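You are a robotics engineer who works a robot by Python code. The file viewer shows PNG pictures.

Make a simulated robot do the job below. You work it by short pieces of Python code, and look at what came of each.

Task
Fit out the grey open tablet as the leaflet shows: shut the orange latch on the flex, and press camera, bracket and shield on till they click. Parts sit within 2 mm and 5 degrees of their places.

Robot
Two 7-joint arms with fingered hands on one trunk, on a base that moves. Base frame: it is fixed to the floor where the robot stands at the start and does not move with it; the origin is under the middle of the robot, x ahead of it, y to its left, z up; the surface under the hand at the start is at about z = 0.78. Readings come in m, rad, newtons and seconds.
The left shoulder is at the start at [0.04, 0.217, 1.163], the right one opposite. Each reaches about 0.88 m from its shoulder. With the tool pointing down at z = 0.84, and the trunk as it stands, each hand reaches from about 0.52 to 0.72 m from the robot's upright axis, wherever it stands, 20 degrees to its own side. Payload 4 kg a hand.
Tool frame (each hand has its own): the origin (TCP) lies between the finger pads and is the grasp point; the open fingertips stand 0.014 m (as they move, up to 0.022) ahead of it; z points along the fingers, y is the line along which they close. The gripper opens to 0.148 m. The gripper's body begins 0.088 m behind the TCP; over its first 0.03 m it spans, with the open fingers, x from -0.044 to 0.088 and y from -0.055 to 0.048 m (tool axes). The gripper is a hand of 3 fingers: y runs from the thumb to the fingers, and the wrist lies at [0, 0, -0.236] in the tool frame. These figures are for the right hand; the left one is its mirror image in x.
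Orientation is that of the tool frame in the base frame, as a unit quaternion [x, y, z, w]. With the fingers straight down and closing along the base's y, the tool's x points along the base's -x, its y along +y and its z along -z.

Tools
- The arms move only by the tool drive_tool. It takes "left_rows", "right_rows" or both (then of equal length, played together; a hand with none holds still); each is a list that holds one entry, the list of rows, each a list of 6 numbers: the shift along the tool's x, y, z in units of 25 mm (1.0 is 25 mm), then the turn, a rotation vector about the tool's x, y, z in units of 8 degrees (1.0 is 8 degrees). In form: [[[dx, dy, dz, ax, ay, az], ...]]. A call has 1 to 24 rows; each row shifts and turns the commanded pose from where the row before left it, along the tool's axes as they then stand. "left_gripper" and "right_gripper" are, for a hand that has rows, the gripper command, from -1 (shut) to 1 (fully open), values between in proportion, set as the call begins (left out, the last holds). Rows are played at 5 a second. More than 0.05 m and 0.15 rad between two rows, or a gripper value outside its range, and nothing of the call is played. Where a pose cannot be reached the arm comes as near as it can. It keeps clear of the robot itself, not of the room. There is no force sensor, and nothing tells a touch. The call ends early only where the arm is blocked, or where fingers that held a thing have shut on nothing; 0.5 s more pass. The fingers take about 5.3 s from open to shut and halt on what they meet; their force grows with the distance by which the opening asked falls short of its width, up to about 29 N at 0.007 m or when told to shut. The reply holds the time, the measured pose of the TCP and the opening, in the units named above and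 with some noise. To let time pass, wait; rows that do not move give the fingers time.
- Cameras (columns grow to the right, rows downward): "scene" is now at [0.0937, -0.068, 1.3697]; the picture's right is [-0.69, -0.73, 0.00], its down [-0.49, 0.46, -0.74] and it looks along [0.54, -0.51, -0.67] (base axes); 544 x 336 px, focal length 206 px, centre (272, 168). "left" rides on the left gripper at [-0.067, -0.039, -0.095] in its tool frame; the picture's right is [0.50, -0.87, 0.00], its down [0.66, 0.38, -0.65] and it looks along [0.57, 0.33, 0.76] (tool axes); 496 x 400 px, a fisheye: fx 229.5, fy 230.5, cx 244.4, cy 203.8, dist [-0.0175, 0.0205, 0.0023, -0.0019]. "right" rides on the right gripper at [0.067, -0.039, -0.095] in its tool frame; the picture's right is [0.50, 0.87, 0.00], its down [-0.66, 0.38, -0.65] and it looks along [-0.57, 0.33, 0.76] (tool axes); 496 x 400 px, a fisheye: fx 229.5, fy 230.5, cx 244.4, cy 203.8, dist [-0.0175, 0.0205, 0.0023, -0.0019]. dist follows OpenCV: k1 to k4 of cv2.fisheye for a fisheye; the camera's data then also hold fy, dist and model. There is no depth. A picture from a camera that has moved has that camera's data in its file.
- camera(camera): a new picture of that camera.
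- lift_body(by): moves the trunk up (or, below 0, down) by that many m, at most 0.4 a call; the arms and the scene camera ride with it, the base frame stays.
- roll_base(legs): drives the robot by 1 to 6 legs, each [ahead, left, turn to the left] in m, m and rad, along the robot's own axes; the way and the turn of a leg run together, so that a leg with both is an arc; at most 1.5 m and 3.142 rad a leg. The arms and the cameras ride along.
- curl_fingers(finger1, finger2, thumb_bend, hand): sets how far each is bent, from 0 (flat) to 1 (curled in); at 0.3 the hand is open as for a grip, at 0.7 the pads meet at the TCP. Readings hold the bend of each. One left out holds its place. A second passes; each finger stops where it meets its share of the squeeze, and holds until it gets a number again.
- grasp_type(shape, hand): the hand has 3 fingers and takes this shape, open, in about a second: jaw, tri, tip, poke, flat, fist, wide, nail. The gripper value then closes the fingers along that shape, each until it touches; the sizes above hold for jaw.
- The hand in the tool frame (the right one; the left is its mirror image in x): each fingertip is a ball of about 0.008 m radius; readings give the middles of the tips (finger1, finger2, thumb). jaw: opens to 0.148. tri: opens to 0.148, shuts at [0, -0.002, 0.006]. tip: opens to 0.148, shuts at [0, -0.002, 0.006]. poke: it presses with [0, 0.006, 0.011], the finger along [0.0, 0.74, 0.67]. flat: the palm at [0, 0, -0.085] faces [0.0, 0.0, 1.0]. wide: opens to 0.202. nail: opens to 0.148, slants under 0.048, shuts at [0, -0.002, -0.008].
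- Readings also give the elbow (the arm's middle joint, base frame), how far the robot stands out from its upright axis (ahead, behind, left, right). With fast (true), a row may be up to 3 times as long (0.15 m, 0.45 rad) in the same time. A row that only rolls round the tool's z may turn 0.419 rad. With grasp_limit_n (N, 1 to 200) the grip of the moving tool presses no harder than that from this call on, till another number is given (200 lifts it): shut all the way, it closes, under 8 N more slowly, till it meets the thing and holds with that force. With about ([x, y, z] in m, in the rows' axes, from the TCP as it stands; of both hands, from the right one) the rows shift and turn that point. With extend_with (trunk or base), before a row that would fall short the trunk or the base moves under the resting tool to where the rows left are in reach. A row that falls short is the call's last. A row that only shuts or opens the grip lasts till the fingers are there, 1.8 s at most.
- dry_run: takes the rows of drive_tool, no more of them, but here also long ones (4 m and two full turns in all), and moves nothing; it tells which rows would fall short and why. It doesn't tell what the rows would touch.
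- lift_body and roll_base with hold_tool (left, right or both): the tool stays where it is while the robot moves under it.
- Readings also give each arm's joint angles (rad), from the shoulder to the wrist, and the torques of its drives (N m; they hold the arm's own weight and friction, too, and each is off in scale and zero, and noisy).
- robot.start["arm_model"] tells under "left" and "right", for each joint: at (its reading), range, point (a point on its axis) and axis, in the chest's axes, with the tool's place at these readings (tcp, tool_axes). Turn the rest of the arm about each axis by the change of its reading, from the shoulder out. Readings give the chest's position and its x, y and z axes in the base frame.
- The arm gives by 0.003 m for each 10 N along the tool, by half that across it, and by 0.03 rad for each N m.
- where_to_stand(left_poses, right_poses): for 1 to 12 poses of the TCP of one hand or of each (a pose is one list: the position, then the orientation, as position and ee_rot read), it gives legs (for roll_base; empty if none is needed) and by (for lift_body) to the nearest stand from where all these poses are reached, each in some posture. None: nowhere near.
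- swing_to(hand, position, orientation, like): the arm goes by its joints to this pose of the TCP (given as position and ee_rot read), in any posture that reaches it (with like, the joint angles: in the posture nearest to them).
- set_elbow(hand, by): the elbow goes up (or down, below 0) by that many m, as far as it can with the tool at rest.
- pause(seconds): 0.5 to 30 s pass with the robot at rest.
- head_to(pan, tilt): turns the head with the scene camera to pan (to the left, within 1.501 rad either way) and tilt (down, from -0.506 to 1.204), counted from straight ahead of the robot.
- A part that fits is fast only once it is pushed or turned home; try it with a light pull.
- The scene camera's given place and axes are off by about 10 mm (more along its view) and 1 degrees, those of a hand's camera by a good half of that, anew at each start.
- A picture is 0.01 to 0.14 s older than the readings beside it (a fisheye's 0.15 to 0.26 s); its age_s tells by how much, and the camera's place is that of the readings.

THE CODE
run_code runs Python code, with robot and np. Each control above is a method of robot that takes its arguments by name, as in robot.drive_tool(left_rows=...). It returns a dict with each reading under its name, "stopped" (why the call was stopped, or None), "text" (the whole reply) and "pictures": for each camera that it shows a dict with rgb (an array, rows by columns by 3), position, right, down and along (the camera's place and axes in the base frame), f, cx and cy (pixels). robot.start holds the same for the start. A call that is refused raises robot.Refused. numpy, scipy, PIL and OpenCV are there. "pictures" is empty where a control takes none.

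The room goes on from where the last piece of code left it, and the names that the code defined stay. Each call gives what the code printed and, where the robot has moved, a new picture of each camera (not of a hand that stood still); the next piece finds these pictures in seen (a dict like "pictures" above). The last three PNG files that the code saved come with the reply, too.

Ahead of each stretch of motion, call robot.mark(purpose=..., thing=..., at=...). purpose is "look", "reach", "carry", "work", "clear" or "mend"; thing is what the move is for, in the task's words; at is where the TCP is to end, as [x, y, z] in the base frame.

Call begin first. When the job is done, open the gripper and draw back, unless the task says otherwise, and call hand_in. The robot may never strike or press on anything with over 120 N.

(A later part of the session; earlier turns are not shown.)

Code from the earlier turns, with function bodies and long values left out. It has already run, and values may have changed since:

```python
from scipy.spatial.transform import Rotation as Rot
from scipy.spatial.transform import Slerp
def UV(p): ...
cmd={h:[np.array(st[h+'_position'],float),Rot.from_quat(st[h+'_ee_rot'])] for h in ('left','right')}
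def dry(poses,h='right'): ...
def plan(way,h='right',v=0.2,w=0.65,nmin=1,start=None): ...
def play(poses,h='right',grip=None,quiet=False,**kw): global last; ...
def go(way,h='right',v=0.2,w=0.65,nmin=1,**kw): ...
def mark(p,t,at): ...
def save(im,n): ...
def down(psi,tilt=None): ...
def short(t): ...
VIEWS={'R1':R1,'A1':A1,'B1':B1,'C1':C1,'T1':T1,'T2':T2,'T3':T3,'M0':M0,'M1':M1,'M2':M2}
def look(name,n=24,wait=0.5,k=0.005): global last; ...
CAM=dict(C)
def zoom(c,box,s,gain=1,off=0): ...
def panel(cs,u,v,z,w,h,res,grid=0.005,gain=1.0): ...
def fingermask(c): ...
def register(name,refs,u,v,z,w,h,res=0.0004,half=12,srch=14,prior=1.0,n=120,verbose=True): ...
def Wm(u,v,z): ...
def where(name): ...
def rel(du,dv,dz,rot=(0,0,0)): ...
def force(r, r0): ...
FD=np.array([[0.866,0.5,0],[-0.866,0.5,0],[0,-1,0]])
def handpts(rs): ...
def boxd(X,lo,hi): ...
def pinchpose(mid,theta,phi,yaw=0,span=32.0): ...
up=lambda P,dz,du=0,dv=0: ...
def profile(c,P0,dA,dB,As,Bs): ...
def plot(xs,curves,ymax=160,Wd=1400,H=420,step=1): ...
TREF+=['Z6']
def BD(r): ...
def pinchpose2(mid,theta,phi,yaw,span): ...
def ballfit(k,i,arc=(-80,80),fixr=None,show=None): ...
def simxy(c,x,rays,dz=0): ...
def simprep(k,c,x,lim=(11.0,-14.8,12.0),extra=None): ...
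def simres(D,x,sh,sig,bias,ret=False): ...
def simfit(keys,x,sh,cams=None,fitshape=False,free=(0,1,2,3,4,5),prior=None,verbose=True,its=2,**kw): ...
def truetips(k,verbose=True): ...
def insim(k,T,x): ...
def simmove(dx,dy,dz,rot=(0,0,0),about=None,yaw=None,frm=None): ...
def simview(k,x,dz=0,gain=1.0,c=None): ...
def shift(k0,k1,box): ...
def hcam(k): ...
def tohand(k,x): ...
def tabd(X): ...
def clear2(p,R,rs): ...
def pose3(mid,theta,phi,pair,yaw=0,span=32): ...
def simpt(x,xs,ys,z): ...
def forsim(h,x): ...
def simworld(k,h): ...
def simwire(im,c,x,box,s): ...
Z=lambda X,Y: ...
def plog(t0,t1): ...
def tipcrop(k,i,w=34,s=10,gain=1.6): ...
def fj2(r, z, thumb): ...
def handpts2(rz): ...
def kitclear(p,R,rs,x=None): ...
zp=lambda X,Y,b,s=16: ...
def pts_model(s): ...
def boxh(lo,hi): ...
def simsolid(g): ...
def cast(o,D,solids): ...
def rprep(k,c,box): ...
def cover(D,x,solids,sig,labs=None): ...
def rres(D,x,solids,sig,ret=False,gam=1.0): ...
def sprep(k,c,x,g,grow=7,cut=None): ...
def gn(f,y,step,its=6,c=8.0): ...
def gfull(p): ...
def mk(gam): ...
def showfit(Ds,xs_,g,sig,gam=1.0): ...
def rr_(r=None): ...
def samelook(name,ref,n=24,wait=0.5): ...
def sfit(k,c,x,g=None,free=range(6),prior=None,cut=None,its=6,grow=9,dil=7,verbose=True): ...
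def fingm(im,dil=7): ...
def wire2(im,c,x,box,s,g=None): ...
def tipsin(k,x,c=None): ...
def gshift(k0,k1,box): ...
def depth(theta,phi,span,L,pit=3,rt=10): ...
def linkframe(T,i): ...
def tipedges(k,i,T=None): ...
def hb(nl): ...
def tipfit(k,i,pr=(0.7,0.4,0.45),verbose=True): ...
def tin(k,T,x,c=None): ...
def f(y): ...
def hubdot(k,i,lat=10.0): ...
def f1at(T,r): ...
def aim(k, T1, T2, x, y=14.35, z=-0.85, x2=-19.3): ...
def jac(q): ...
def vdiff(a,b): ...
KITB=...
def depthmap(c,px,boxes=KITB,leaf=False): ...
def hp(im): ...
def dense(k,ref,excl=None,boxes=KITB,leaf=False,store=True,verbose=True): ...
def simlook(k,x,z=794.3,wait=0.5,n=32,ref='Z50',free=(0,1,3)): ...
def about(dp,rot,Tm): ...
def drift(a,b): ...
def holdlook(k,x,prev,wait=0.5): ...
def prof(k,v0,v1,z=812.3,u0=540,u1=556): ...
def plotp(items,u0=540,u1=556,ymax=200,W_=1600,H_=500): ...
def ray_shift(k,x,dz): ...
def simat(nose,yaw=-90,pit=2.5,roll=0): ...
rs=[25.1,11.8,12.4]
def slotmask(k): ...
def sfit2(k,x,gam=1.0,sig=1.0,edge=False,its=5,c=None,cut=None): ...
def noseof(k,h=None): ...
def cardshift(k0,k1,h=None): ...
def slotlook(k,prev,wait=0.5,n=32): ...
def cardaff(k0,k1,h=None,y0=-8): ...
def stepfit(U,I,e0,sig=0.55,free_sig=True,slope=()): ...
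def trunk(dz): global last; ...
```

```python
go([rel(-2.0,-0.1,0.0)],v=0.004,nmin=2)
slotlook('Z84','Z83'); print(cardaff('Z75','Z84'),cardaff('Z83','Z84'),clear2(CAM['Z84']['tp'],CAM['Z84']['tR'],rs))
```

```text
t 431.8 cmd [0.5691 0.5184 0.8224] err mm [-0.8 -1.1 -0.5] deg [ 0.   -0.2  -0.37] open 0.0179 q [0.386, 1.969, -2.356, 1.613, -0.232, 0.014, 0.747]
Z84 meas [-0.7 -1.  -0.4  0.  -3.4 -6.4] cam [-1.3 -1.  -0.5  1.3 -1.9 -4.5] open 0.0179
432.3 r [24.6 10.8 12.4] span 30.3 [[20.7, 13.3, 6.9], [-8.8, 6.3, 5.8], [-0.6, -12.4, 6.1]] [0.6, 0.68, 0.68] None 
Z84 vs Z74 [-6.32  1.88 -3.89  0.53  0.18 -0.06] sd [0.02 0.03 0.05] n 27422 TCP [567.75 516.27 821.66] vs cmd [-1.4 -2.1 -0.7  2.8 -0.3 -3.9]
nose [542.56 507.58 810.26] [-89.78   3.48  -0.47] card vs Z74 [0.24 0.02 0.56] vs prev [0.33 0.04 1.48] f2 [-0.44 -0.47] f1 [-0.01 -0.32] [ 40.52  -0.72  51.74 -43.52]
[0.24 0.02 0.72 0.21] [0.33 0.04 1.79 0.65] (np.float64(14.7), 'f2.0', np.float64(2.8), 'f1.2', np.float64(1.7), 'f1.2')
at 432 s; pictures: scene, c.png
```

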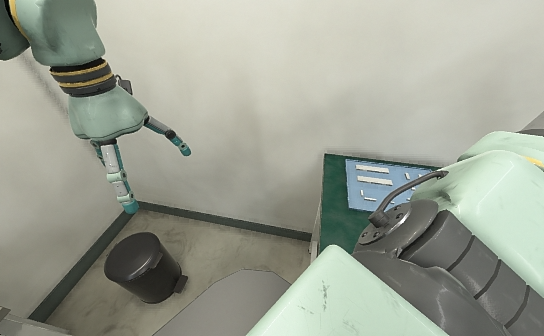

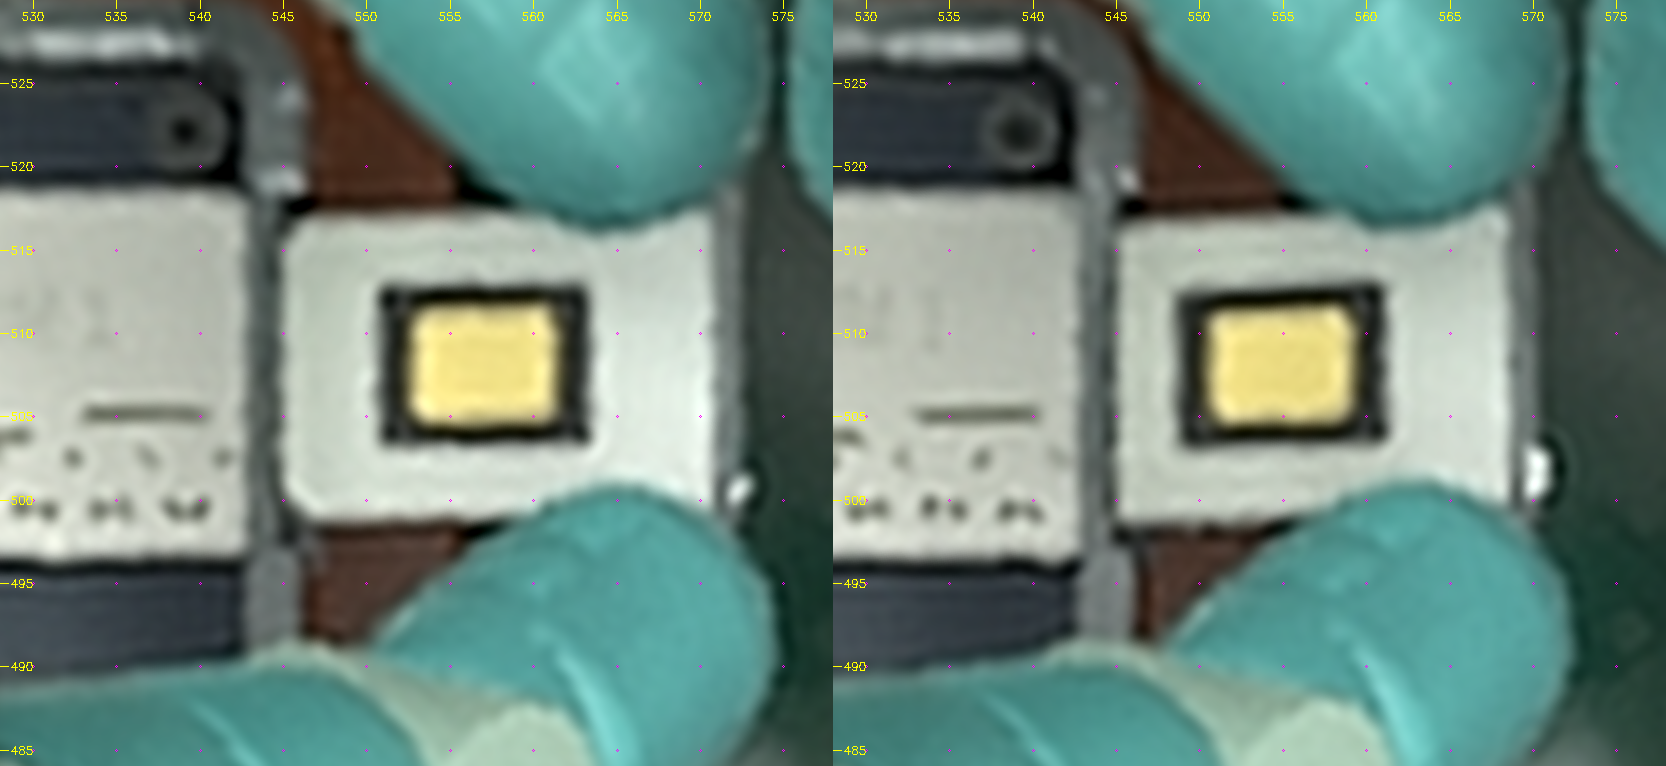

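```python
go([rel(-2.6,-0.35,-0.7)],v=0.005,nmin=2)
slotlook('Z85','Z84'); print(cardaff('Z75','Z85',y0=-6.5),cardaff('Z84','Z85',y0=-6.5),clear2(CAM['Z85']['tp'],CAM['Z85']['tR'],rs))
```

```text
t 433.3 cmd [0.5665 0.518  0.8217] err mm [-3.  -2.2 -1.7] deg [ 0.   -0.2  -0.37] open 0.0179 q [0.37, 1.967, -2.342, 1.627, -0.227, 0.002, 0.752]
Z85 meas [-3.  -2.1 -1.8  0.  -3.4 -6.4] cam [-1.9 -0.2  0.1  1.9 -1.1 -6.3] open 0.0179
433.8 r [24.6 10.8 12.4] span 30.3 [[20.7, 13.3, 6.9], [-8.8, 6.3, 5.8], [-0.6, -12.4, 6.1]] [0.6, 0.68, 0.68] None 
Z85 vs Z74 [-9.33  1.59 -4.6   1.2   0.36 -0.34] sd [0.02 0.03 0.05] n 27422 TCP [564.74 515.98 820.95] vs cmd [-1.8 -2.  -0.7  3.5 -0.1 -4.2]
nose [539.54 507.3  809.55] [-89.79   3.47  -0.43] card vs Z74 [0.02 0.   0.45] vs prev [-0.22 -0.02 -0.91] f2 [-0.75 -0.56] f1 [-0.03 -0.41] [ 40.22  -0.36  51.87 -43.41]
[ 0.04  0.02 -0.47 -0.04] [-0.2  -0.   -1.48 -1.  ] (np.float64(16.2), 'f2.0', np.float64(0.4), 'f1.2', np.float64(0.2), 'f1.2')
at 434 s; pictures: scene, right, c.png
```

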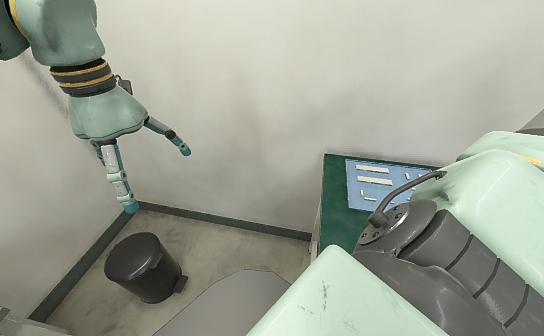

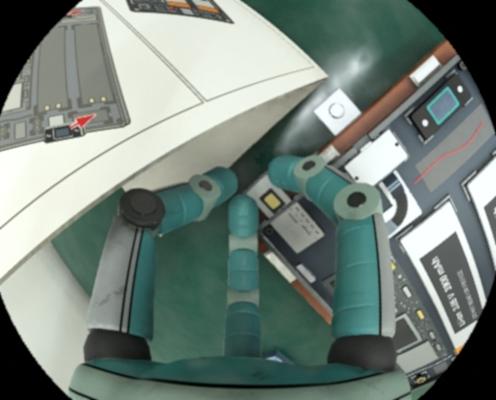

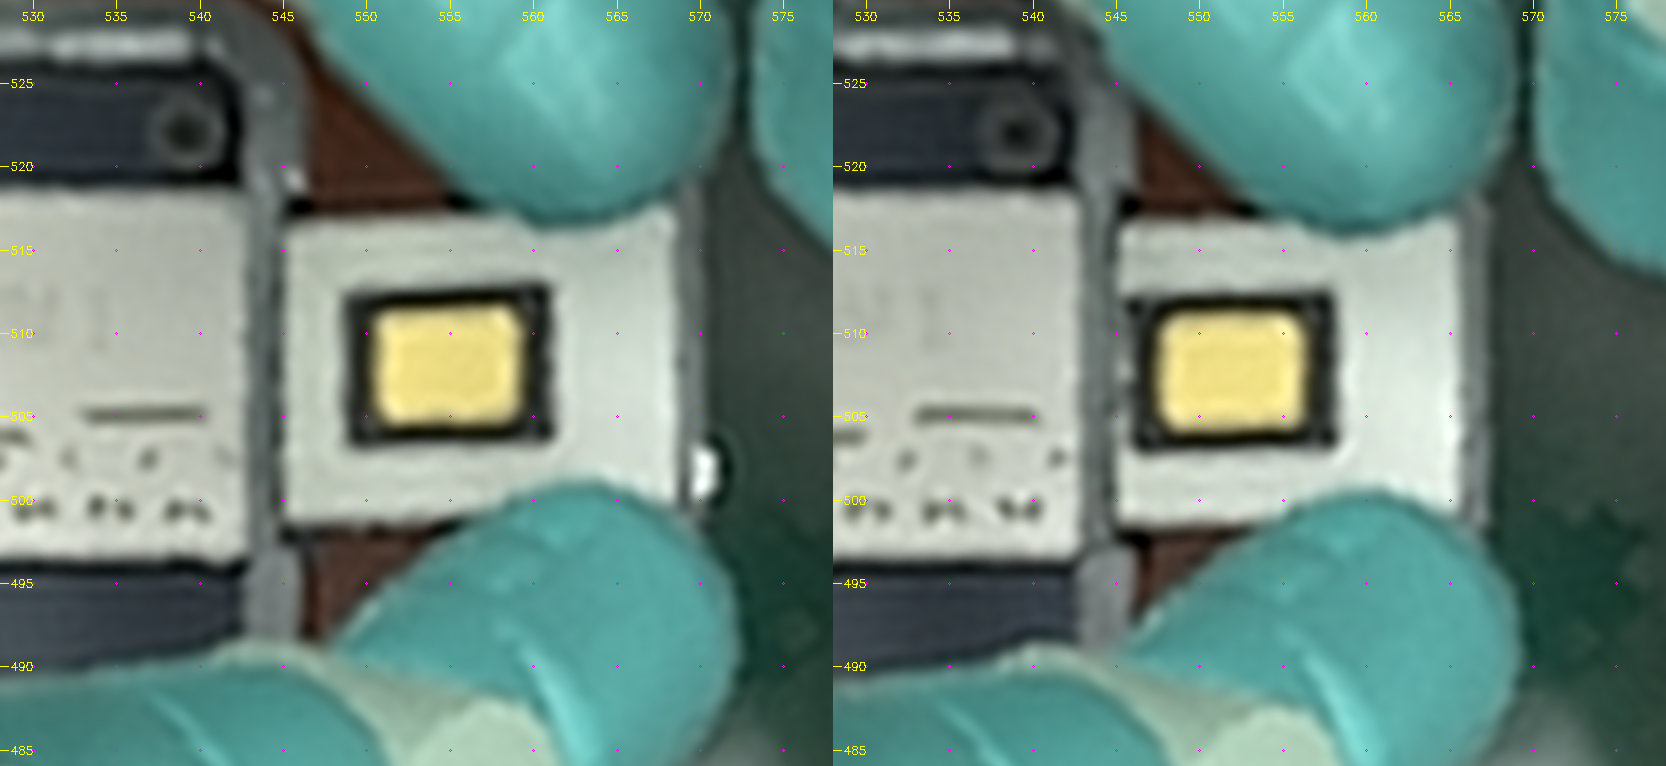

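```python
def pushpose(ball,r=62,theta=-10,psi=92):
    R=down(psi,(0,-theta,0)); return Wm(*ball)-R.apply((r*FD[2]+np.array([0,0,5.8]))/1000),R
for r in (55,65,82):
    for th in (-6,-10):
        for psi in (90,104):
            print(r,th,psi,[[float(a) if not isinstance(a,str) else a for a in clear2(*pushpose(b,r,th,psi),[50,50,r])] for b in ([579,507,809],[554.2,507,813.9])])
mark('clear','SIM tray',cmd['right'][0]+Wm(0,1,14))
last=robot.curl_fingers(finger1=float(BD(26.4)),finger2=float(BD(10.4)),hand='right'); rr_()
slotlook('Z86','Z85',wait=0)
```

```text
55 -6 90 [[1.8, 'f2.0', -3.1, 'f0.2', 4.4, 'f0.2'], [15.0, 'f2.0', -0.1, 'f2.2', 0.9, 'f2.2']]
55 -6 104 [[0.0, 'f2.0', -4.5, 'f0.2', 3.0, 'f0.2'], [16.2, 'f2.0', -0.1, 'f2.2', 0.9, 'f2.2']]
55 -10 90 [[-5.0, 'palm-115', 2.4, 'f0.2', 9.9, 'f0.2'], [12.9, 'f2.0', -0.1, 'f2.2', 0.9, 'f2.2']]
55 -10 104 [[-4.1, 'f2.0', 0.2, 'f0.2', 7.7, 'f0.2'], [13.5, 'f2.0', -0.1, 'f2.2', 0.9, 'f2.2']]
65 -6 90 [[6.6, 'f2.0', -2.1, 'f0.2', 5.4, 'f0.2'], [21.2, 'f2.0', -0.1, 'f2.2', 0.9, 'f2.2']]
65 -6 104 [[4.5, 'f2.0', -3.5, 'f0.2', 4.0, 'f0.2'], [21.0, 'f2.0', -0.1, 'f2.2', 0.9, 'f2.2']]
65 -10 90 [[3.5, 'f2.0', 4.1, 'f0.2', 11.6, 'f0.2'], [18.2, 'f2.0', -0.1, 'f2.2', 0.9, 'f2.2']]
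65 -10 104 [[0.8, 'f2.0', 1.8, 'f0.2', 9.3, 'f0.2'], [17.9, 'f2.0', -0.1, 'f2.2', 0.9, 'f2.2']]
82 -6 90 [[14.1, 'f2.0', -0.3, 'f0.2', 7.2, 'f0.2'], [33.8, 'f2.0', -0.1, 'f2.2', 0.9, 'f2.2']]
82 -6 104 [[11.3, 'f2.0', -1.7, 'f0.2', 5.8, 'f0.2'], [32.1, 'f2.0', -0.1, 'f2.2', 0.9, 'f2.2']]
82 -10 90 [[11.2, 'f2.0', 7.1, 'f0.2', 14.6, 'f0.2'], [29.8, 'f2.0', -0.1, 'f2.2', 0.9, 'f2.2']]
82 -10 104 [[8.1, 'f2.0', 4.7, 'f0.2', 12.2, 'f0.2'], [28.1, 'f2.0', -0.1, 'f2.2', 0.9, 'f2.2']]
434.7 r [25.8 12.3 12.4] span 33.4 [[22.0, 13.5, 6.4], [-10.6, 6.2, 5.3], [-0.6, -12.4, 6.1]] [0.6, 0.68, 0.68] None 
Z86 meas [-3.1 -2.  -1.9  0.  -3.4 -6.4] cam [-2.1 -0.2  0.   1.9 -0.8 -6.2] open 0.0192
434.7 r [25.8 12.3 12.4] span 33.4 [[22.0, 13.5, 6.4], [-10.6, 6.2, 5.3], [-0.6, -12.4, 6.1]] [0.6, 0.68, 0.68] None 
Z86 vs Z74 [-9.52  1.66 -4.76  1.42  0.78 -0.11] sd [0.03 0.03 0.05] n 26752 TCP [564.55 516.05 820.78] vs cmd [-2.  -2.  -0.9  3.7  0.3 -4. ]
nose [539.35 507.37 809.4 ] [-89.78   3.44  -0.42] card vs Z74 [ 0.57  0.36 -2.74] vs prev [ 0.55  0.29 -2.57] f2 [-2.67 -5.54] f1 [ 5.17 -1.63] [ 42.32  -0.03  54.55 -44.16]
at 435 s; pictures: scene, c.png
```

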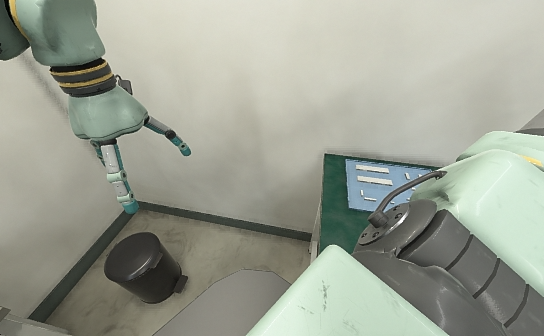

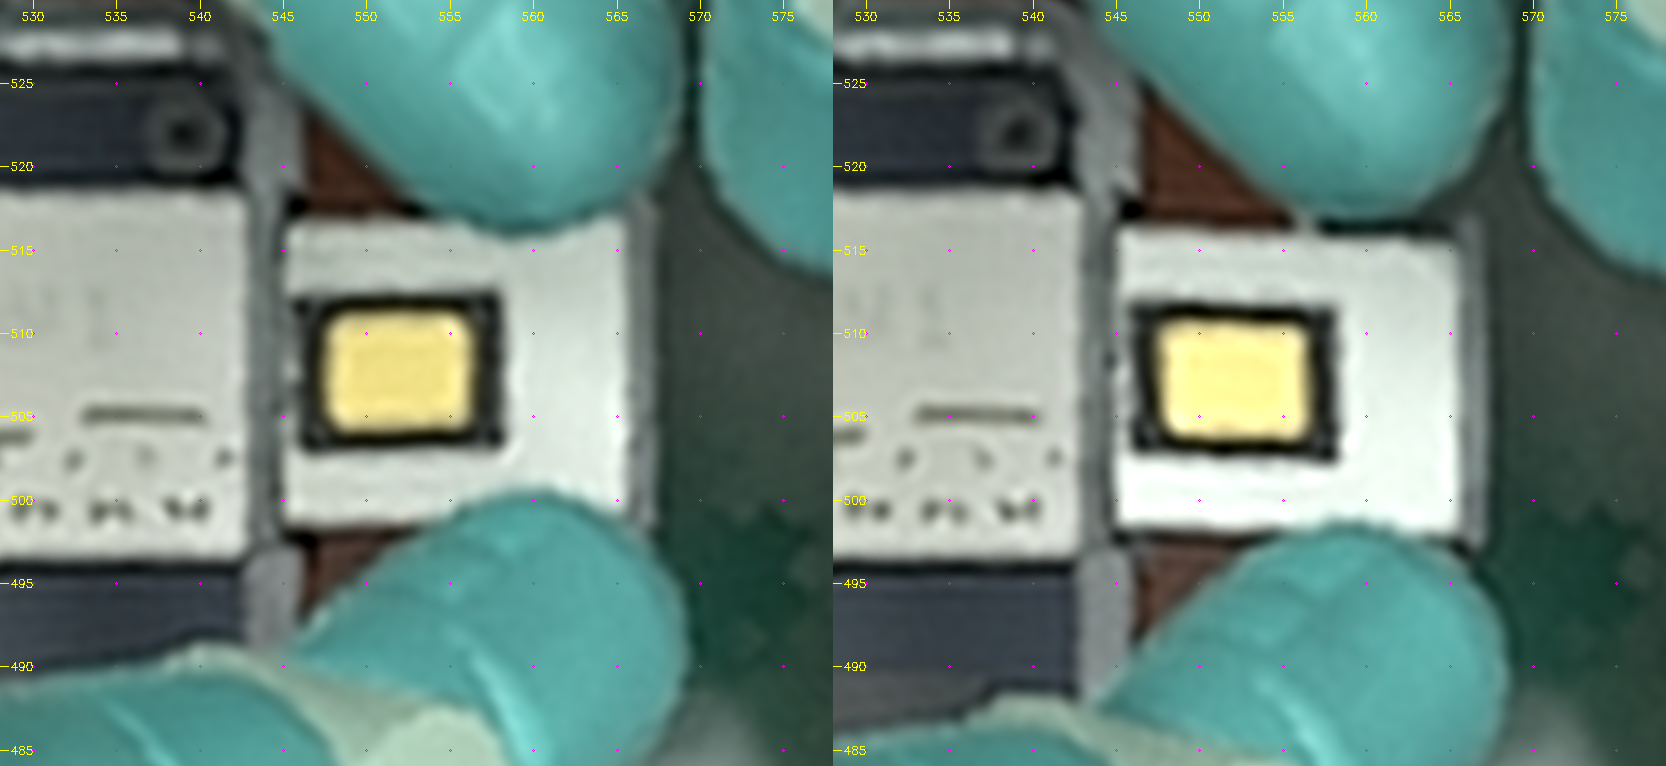

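```python
PQ=pushpose([582,508,816],82,-10,90); p0,R0_=cmd['right']; sl=Slerp([0,1],Rot.concatenate([R0_,PQ[1]])); print((UV(PQ[0])*1000).round(1))
P1=(p0+Wm(0.3,0,14),R0_)
way=[(Wm(545,515,847),sl(0.12)),(Wm(512,511,851),sl(0.7)),(PQ[0]+Wm(0,0,11),PQ[1]),PQ]
ps1=plan([P1],v=0.025); ps2=plan(way,v=0.03,w=0.2,start=P1); print(len(ps1),len(ps2))
for i,(p,R) in enumerate(ps2):
    out=[]
    for rate in (7,14,40):
        r_=np.minimum(np.array([27,13,12.4])+rate*0.2*(i+1),82); c=clear2(p,R,r_); P,Rd,nm=handpts(r_); X=UV(p+R.apply(P/1000))*1000
        out.append((float(c[0]),float(c[2]),round(float((boxd(X,[545,497,804],[567,517,811])-Rd).min()),1)))
    print(i,(UV(p)*1000).round(0),out)
print(short(dry((ps1+ps2)[1::2]+[ps2[-1]])))
```

```text
[502.3 508.  836. ]
4 21
0 [564. 518. 837.] [(10.2, 11.2, 11.5), (10.0, 10.7, 11.8), (9.2, 9.0, 13.1)]
1 [559. 517. 840.] [(9.8, 10.9, 14.0), (9.3, 10.0, 14.4), (7.6, 8.9, 17.7)]
2 [553. 516. 844.] [(9.5, 12.7, 17.0), (8.6, 11.7, 17.6), (5.6, 11.2, 24.8)]
3 [548. 515. 846.] [(9.4, 14.9, 19.8), (8.1, 13.9, 21.4), (4.0, 14.6, 33.8)]
4 [543. 515. 847.] [(9.6, 16.0, 22.7), (7.8, 15.1, 25.5), (3.3, 16.3, 43.5)]
5 [539. 514. 848.] [(9.8, 17.0, 26.1), (7.3, 16.5, 30.3), (2.5, 17.0, 51.4)]
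6 [534. 514. 849.] [(10.0, 18.0, 30.0), (6.8, 18.1, 33.3), (1.9, 17.9, 54.0)]
7 [530. 513. 849.] [(10.3, 19.0, 30.5), (6.4, 19.8, 33.2), (1.3, 19.2, 56.3)]
8 [527. 513. 850.] [(10.6, 20.1, 30.3), (6.0, 21.6, 32.9), (1.0, 20.5, 56.5)]
9 [523. 513. 850.] [(10.8, 21.2, 29.9), (5.3, 22.6, 32.2), (1.2, 21.8, 52.2)]
10 [520. 512. 851.] [(10.9, 22.3, 29.3), (5.2, 23.5, 31.2), (1.4, 23.1, 47.9)]
11 [517. 512. 851.] [(11.0, 23.4, 28.5), (5.3, 24.4, 29.9), (1.6, 24.3, 43.6)]
12 [514. 511. 851.] [(10.9, 24.4, 27.5), (5.3, 25.3, 28.3), (1.8, 25.5, 39.4)]
13 [511. 511. 851.] [(10.7, 24.7, 26.3), (5.2, 26.2, 26.3), (1.9, 26.6, 35.0)]
14 [508. 510. 851.] [(10.8, 23.1, 24.8), (5.4, 26.2, 23.8), (2.2, 27.4, 30.3)]
15 [506. 509. 850.] [(10.8, 20.9, 22.9), (5.7, 23.4, 20.7), (2.7, 27.9, 25.2)]
16 [503. 508. 849.] [(10.7, 18.3, 20.5), (5.8, 20.3, 17.0), (3.1, 28.1, 20.1)]
17 [502. 508. 847.] [(10.0, 15.2, 17.6), (5.4, 17.6, 12.7), (3.1, 28.0, 15.3)]
18 [502. 508. 844.] [(10.1, 10.9, 13.1), (6.1, 16.1, 7.8), (4.2, 24.8, 11.8)]
19 [502. 508. 838.] [(11.2, 5.2, 7.2), (7.8, 15.7, 2.0), (6.3, 19.3, 8.8)]
20 [502. 508. 836.] [(11.6, 2.5, 4.3), (8.5, 16.9, 0.1), (7.3, 16.9, 7.8)]
every row is in reach
at 435 s; pictures: scene
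```

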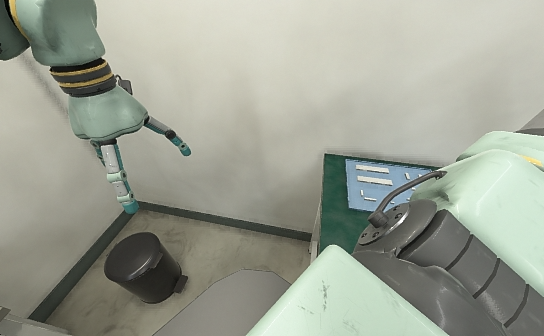

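```python
PQ=pushpose([579,509,824],82,-10,90)
way=[(Wm(535,517,845),sl(0.06)),(Wm(508,513,848),sl(0.5)),PQ]
ps2=plan(way,v=0.03,w=0.2,start=P1,nmin=23); worst=[]
for i,(p,R) in enumerate(ps2):
    for rate in (7,14,20):
        r_=np.minimum(np.array([27,13,12.4])+rate*0.2*(i+1),82); c=clear2(p,R,r_); P,Rd,nm=handpts(r_); X=UV(p+R.apply(P/1000))*1000
        worst.append((c[0],c[2],(boxd(X,[545,497,804],[567,517,811])-Rd).min()))
worst=np.min(worst,0); print(len(ps2),worst); assert worst[0]>6 and worst[1]>5 and worst[2]>4
play(ps1,quiet=True)
mark('reach','SIM tray',pushpose([577,507.2,809],82,-10,90)[0])
play(ps2,grip=1.0,grasp_limit_n=25)
look('Z87',32,0.8); rr_()
VIEWS['Z87']['mask']=fingermask(VIEWS['Z87'])
register('Z87',TREF+['Z74'],0.46,0.46,0.8095,0.22,0.2,res=0.0003,half=11,srch=12,n=250); where('Z87')
save(np.hstack([panel(['Z87'],0.562,0.509,0.8104,0.07,0.056,0.00007,0.005,1.2)[:800],zoom(VIEWS['Z87'],(0,0,496,400),2)[:len(panel(['Z87'],0.562,0.509,0.8104,0.07,0.056,0.00007,0.005,1.2))]]),'c')
```

```text
23 [6.8    7.8    7.5117]
t 440.9 cmd [0.4993 0.509  0.844 ] err mm [-2.7 -1.9 -2.2] deg [ 0.2  -0.04 -0.13] open 0.1472 q [0.935, 2.306, -2.421, 1.372, -0.417, 0.908, 0.337]
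Z87 meas [-2.3 -2.3 -1.8  1.7 -2.9 -2. ] cam [-1.4 -1.  -1.1  5.6 -1.9 -2.6] open 0.1472
441.7 r [82.2 82.2 81.9] span 142.2 [[71.0, 41.4, 5.4], [-71.2, 41.0, 5.8], [-0.6, -81.9, 5.6]] [0.3, 0.3, 0.3] None 
Z87 n 167 med px 0.11 corr [-0.2 -0.8  0.1  4.2  1.3 -1.8] vs cmd [-2.  -2.4 -1.3  7.8 -1.  -4.1]
Z87 TCP [497.2 506.6 842.7] psi 89.8 z [-0.173  0.008 -0.985] tips [[71.0, 41.4, 5.4], [-71.2, 41.0, 5.8], [-0.6, -81.9, 5.6]] tq [-9.57, 10.72, 1.22, -3.55, -0.13, 0.07, 0.02]
at 442 s; pictures: scene, right, c.png
```

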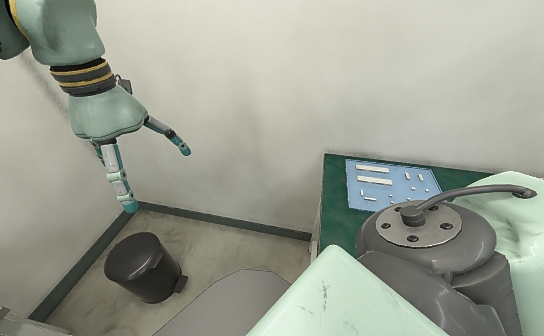

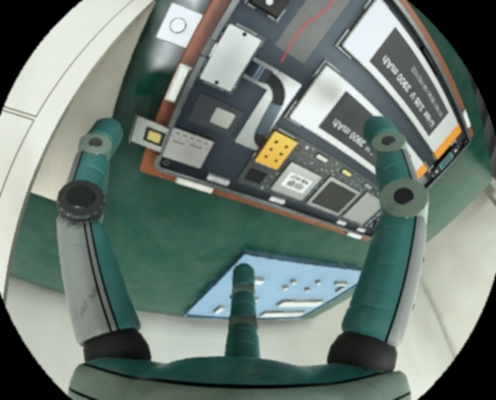

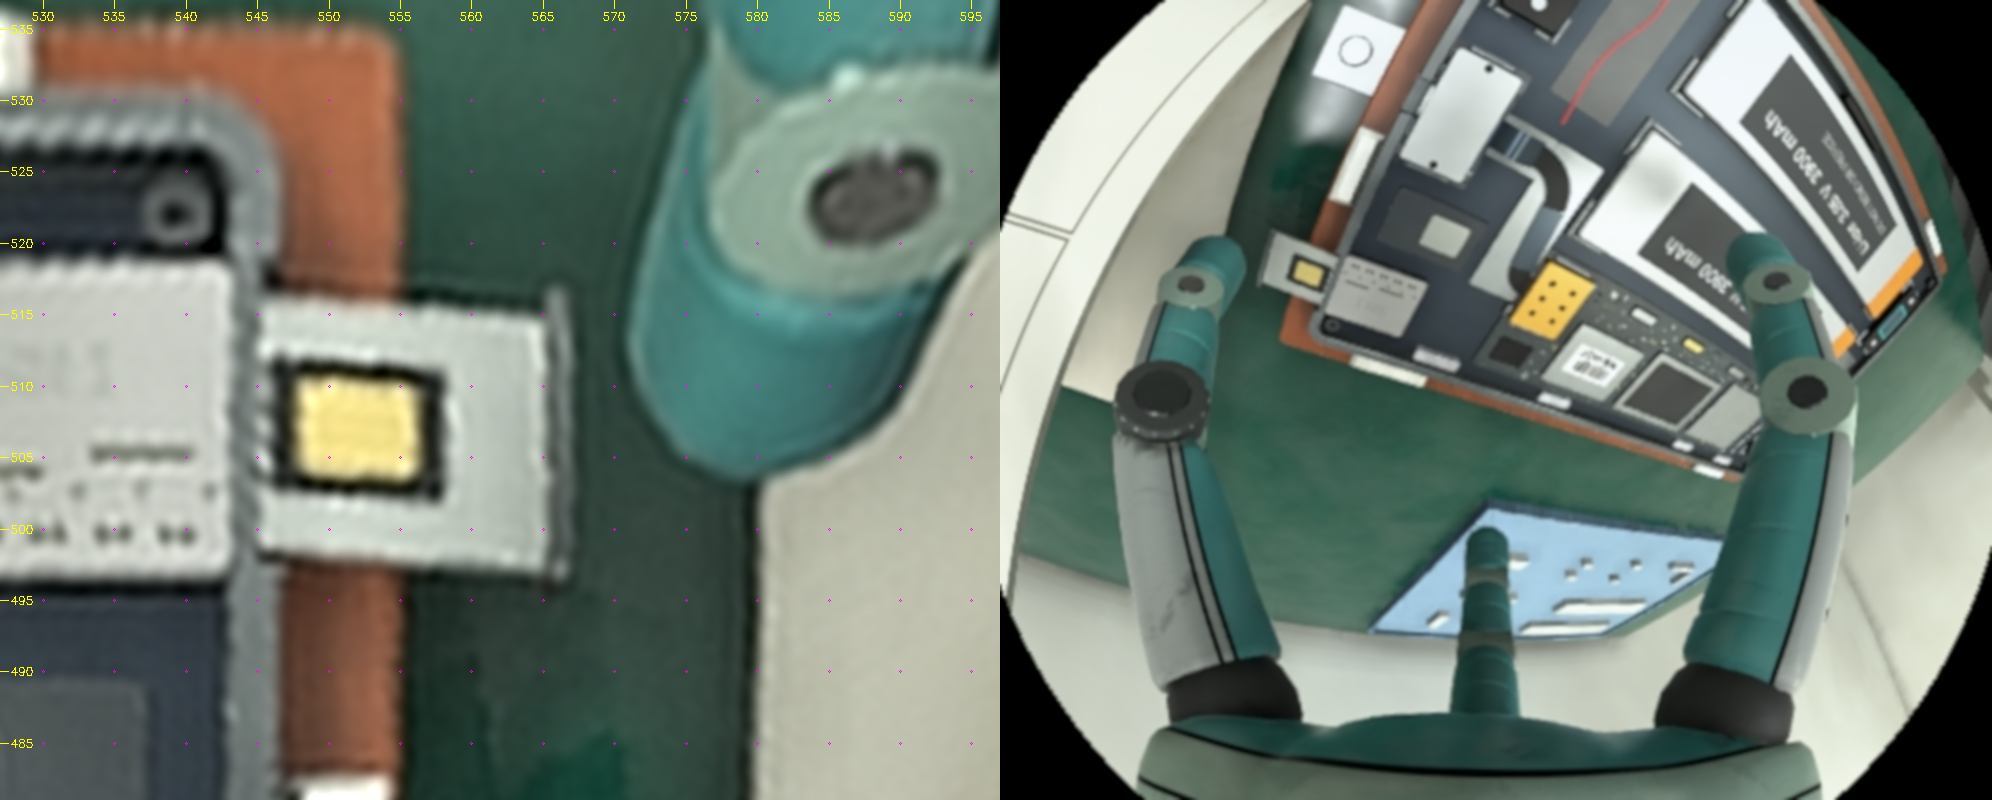

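```python
def ballof(k,fit=False):
    c=CAM[k]; T=tipfit(k,2) if fit else np.array(c['rd']['right_fingertips'][2])*1000
    return UV(c['tp']+c['tR'].apply(T/1000))*1000
b0=ballof('Z87'); print(b0.round(1))
try: b1=ballof('Z87',True); print(b1.round(1))
except Exception as e: print(e); b1=b0
b=(b0+b1)/2 if np.linalg.norm(b0-b1)<2 else b0
c0=[cmd['right'][0].copy(),cmd['right'][1]]; bp=lambda u,v,z:(c0[0]+Wm(*(np.array([u,v,z])-b)),c0[1])
go([bp(577.8,507.2,814),bp(577,507.2,808.5)],v=0.03,quiet=True)
mark('work','SIM tray',bp(553,507.2,813.9)[0])
go([bp(569,507.2,809.0),bp(564,507.2,810.2),bp(560.5,507.2,812.4),bp(557.3,507.2,813.9)],v=0.014)
look('Z88',32,0.5); rr_(); CAM['Z87']['mask']=VIEWS['Z87']['mask']; dense('Z88','Z87',[562,507,22],KITB,True); print(ballof('Z88').round(1),last['right_joint torques'])
save(panel(['Z87','Z88'],0.553,0.507,0.8116,0.05,0.046,0.00006,0.005,1.3),'c')
```

```text
[576.9 507.  823. ]
Z87 f 2 read [81.9 -0.6  5.6] fit r,lat,z [82.08  0.06  5.91] frac 0.78 rms 0.1
[576.6 506.5 822.9]
t 445.0 cmd [0.4798 0.5095 0.8349] err mm [-1.6 -1.  -1.8] deg [ 0.1  -0.16 -0.12] open 0.1472 q [0.911, 2.302, -2.402, 1.459, -0.394, 0.819, 0.386]
Z88 meas [-1.5 -1.1 -1.6  1.7 -2.9 -2. ] cam [-1.8 -1.6 -1.6  4.8 -1.8 -3.9] open 0.1472
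445.5 r [82.2 82.2 83. ] span 142.2 [[71.0, 41.4, 5.4], [-71.2, 41.0, 5.8], [0.3, -83.0, 5.8]] [0.3, 0.3, 0.3] None 
Z88 vs Z87 [-19.8    0.58  -9.45  -0.09   0.93   0.06] sd [0.01 0.01 0.01] n 68103 TCP [477.44 507.17 833.21] vs cmd [-2.3 -2.3 -1.7  7.7 -0.1 -4. ]
[558.2 506.7 813.1] [-8.87, 11.48, 0.88, -2.78, -0.06, 0.02, 0.02]
at 446 s; pictures: scene, right, c.png
```

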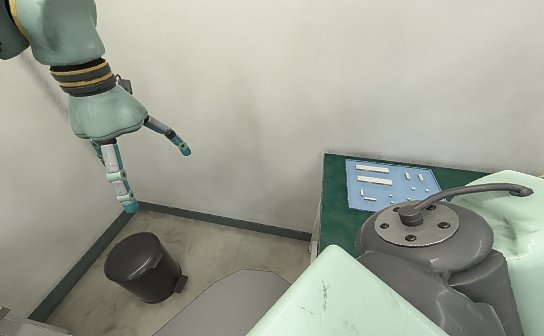

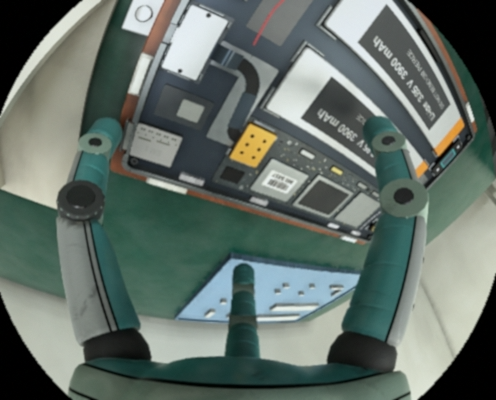

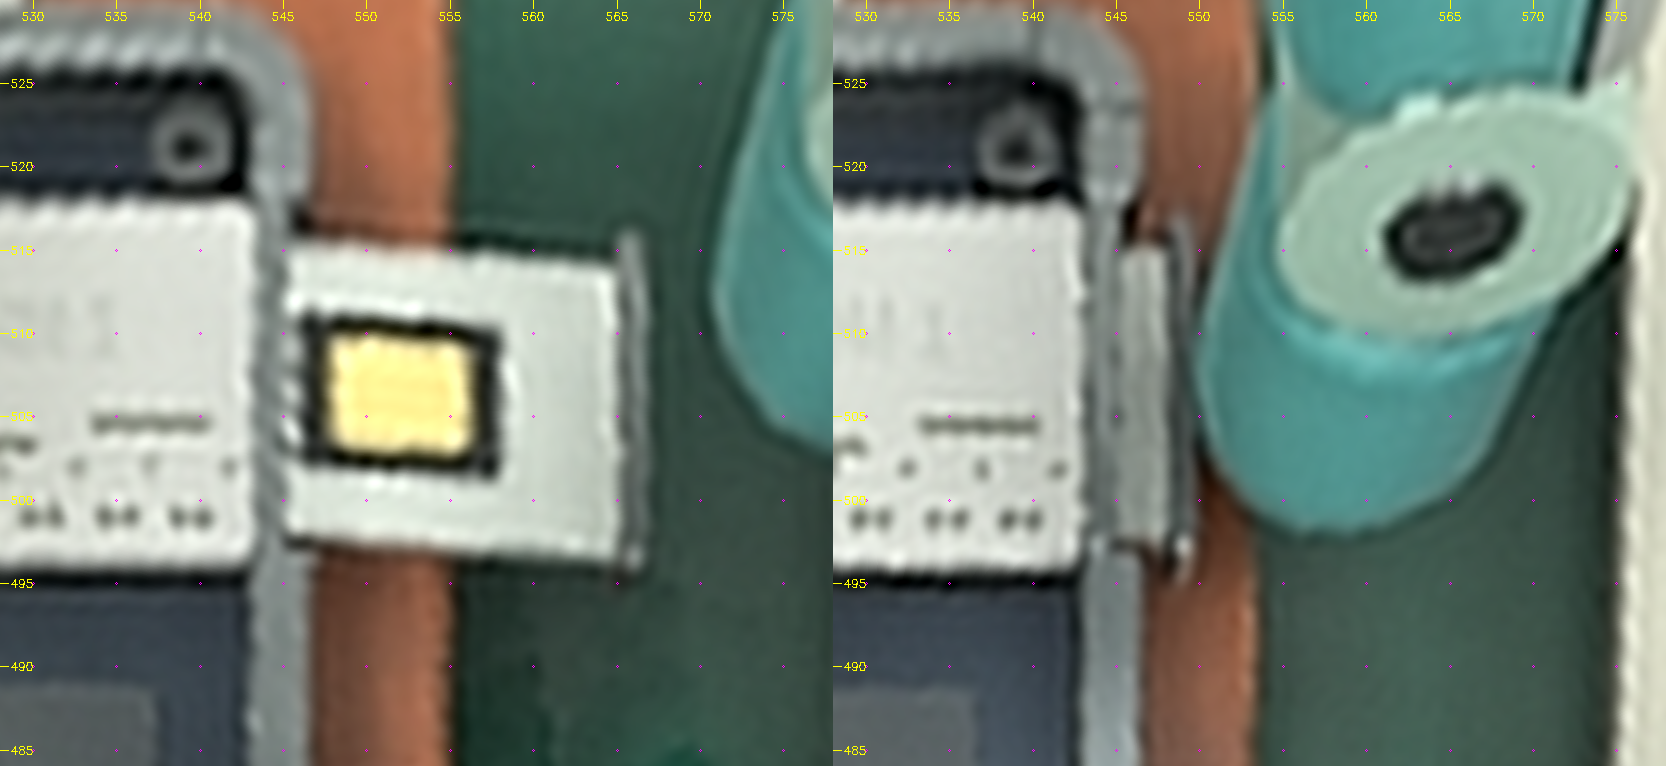

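```python
go([rel(-2.0,0.4,0.7),rel(-5.3,0.5,0.8)],v=0.007)
look('Z89',32,0.5); rr_(); dense('Z89','Z87',[562,507,22],KITB,True); print(ballof('Z89').round(1),last['right_joint torques'])
save(panel(['Z88','Z89'],0.553,0.507,0.8116,0.05,0.046,0.00006,0.005,1.3),'c')
```

```text
t 446.6 cmd [0.4745 0.51   0.8357] err mm [-1.4 -1.1 -1.9] deg [ 0.1  -0.16 -0.12] open 0.1472 q [0.899, 2.302, -2.391, 1.477, -0.389, 0.805, 0.396]
Z89 meas [-1.1 -1.7 -2.3  3.7 -2.6 -2.2] cam [-1.2 -1.6 -3.8  4.7 -3.4 -4.2] open 0.1467
447.1 r [82.2 82.2 83.2] span 142.2 [[71.0, 41.4, 5.4], [-71.2, 41.0, 5.8], [-0.4, -83.2, 4.7]] [0.3, 0.3, 0.31] None 
Z89 vs Z87 [-24.19   1.36  -9.01  -0.15   0.51   0.42] sd [0.01 0.01 0.01] n 68214 TCP [473.05 507.95 833.66] vs cmd [-1.4 -2.  -2.   7.7 -0.5 -3.7]
[554.2 508.2 814.6] [-9.84, 11.22, 1.43, -1.86, -0.06, 0.09, 0.05]
at 447 s; pictures: scene, right, c.png
```

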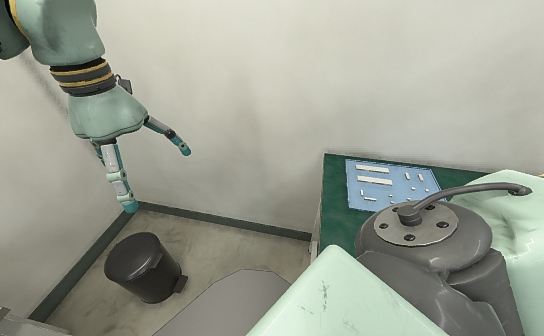

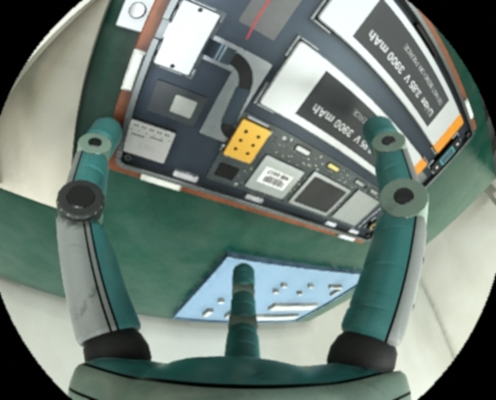

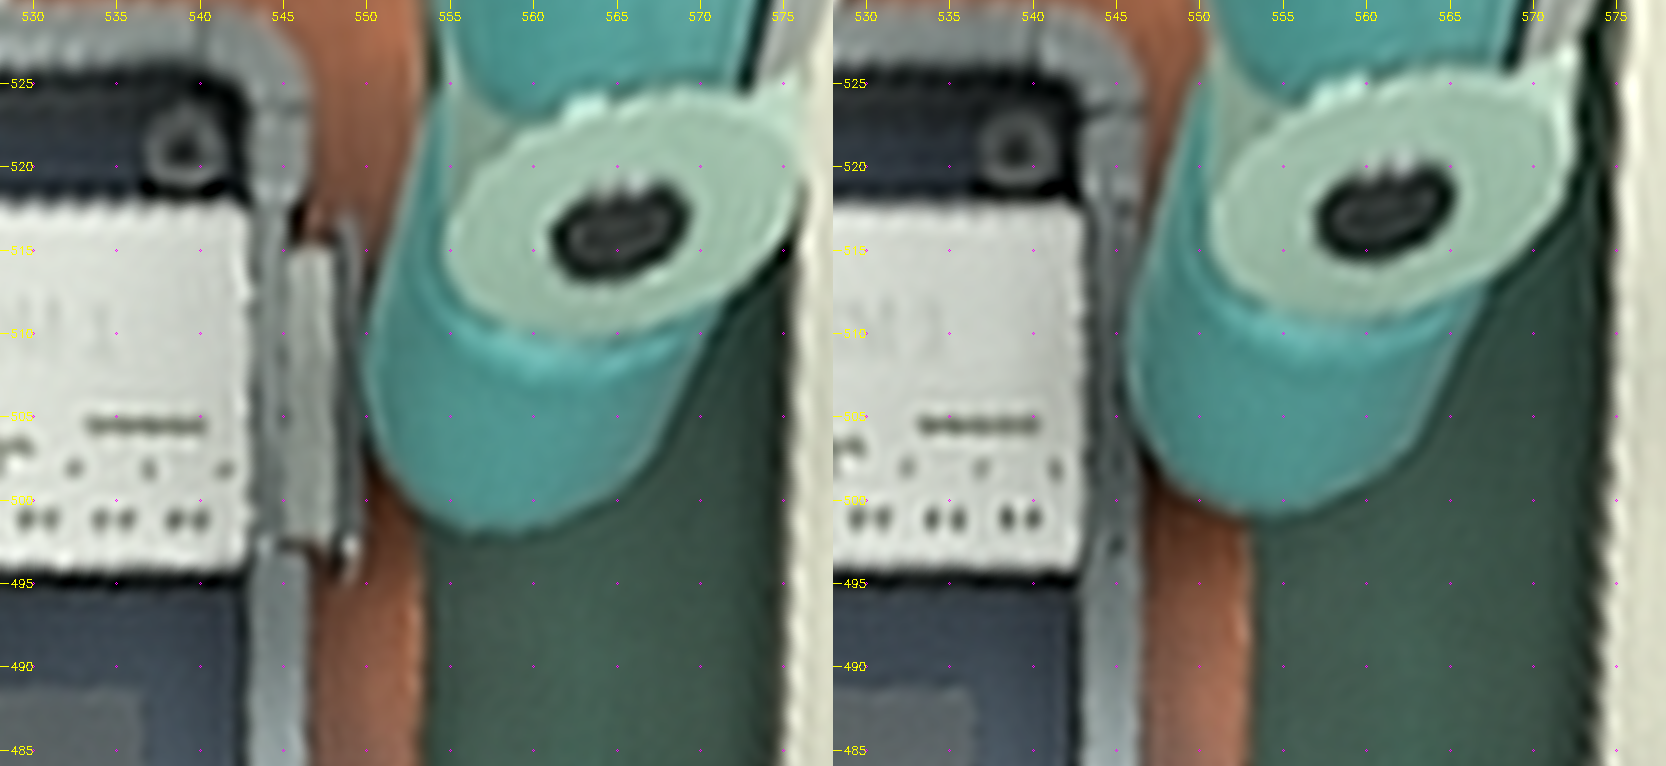

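```python
go([rel(-3.0,-0.2,-0.6)],v=0.006)
look('Z90',24,0.5); rr_(); dense('Z90','Z87',[562,507,22],KITB,True); print(ballof('Z90').round(1),last['right_joint torques'])
save(panel(['Z89','Z90'],0.553,0.507,0.8116,0.05,0.046,0.00006,0.005,1.3),'c')
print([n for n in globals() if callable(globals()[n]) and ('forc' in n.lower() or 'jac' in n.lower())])
```

```text
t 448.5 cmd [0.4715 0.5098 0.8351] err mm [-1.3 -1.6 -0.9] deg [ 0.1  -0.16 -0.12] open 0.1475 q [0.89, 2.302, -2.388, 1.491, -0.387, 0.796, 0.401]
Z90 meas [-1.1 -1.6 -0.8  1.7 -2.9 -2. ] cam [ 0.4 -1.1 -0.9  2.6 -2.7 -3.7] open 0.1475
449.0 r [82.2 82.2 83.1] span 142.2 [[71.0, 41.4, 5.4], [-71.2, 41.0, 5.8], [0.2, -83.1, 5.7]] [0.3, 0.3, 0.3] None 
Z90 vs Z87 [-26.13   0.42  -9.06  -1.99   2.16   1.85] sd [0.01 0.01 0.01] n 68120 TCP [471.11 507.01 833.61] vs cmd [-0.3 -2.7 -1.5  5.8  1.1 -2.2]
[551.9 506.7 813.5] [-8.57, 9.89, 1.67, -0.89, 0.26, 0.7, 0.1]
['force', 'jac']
at 449 s; pictures: scene, c.png
```

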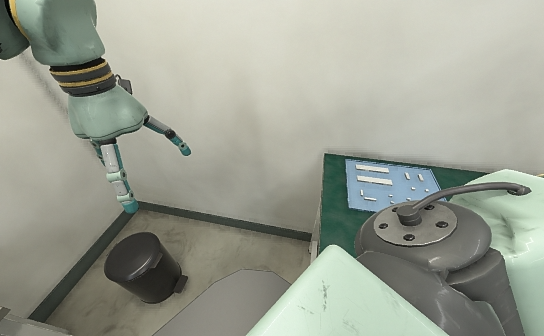

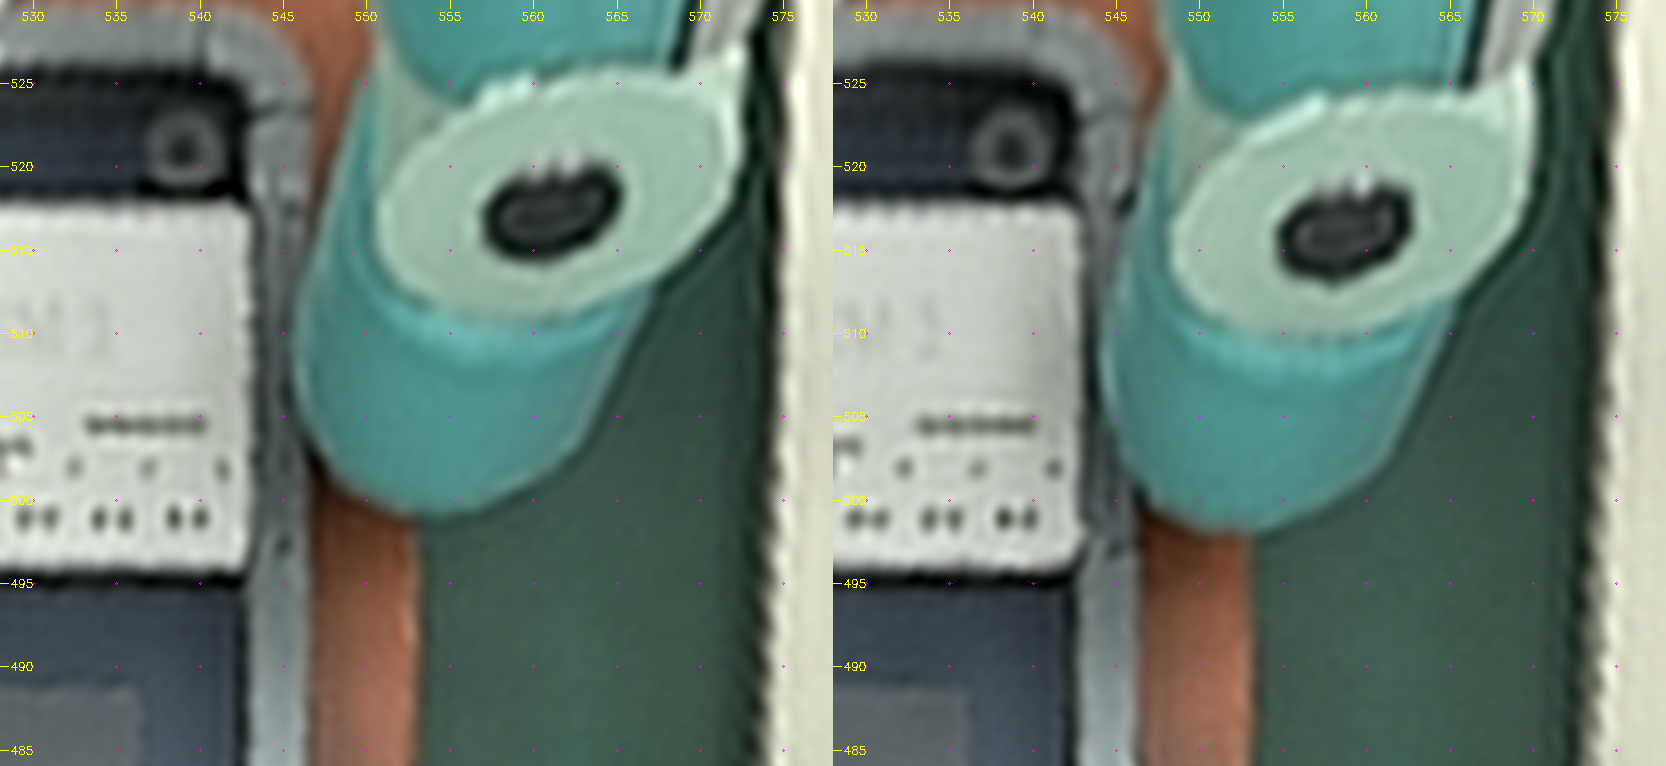

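```python
print(force(VIEWS['Z90']['rd'],VIEWS['Z88']['rd']))
go([rel(-2.5,0.2,-0.2)],v=0.006)
look('Z91',24,0.5); rr_(); dense('Z91','Z87',[562,507,22],KITB,True); print(ballof('Z91').round(1),last['right_joint torques'],force(last,VIEWS['Z88']['rd']))
save(panel(['Z90','Z91'],0.553,0.507,0.8116,0.05,0.046,0.00006,0.005,1.3),'c')
```

```text
[ 4.4  0.5 -0.7]
t 450.0 cmd [0.469  0.51   0.8349] err mm [ 1.4 -1.  -0.7] deg [ 0.   -0.41 -0.22] open 0.1464 q [0.883, 2.302, -2.384, 1.501, -0.386, 0.782, 0.41]
Z91 meas [ 1.8 -1.  -0.5  0.2 -9.1 -3.9] cam [ 3.1 -2.2 -2.1  3.5 -8.7 -4.2] open 0.147
450.5 r [82.2 82.2 83.4] span 142.2 [[71.0, 41.4, 5.4], [-71.2, 41.0, 5.8], [0.1, -83.4, 4.7]] [0.3, 0.3, 0.3] None 
Z91 vs Z87 [-27.23   0.67  -9.31  -2.33  -2.42   1.08] sd [0.01 0.01 0.02] n 68148 TCP [470.01 507.26 833.36] vs cmd [ 1.  -2.7 -1.5  5.5 -3.4 -3. ]
[551.4 507.  814.5] [-7.65, 9.42, 2.57, 0.31, 0.46, 1.12, 0.07] [ 7.8  0.2 -2.1]
at 451 s; pictures: scene, c.png
```

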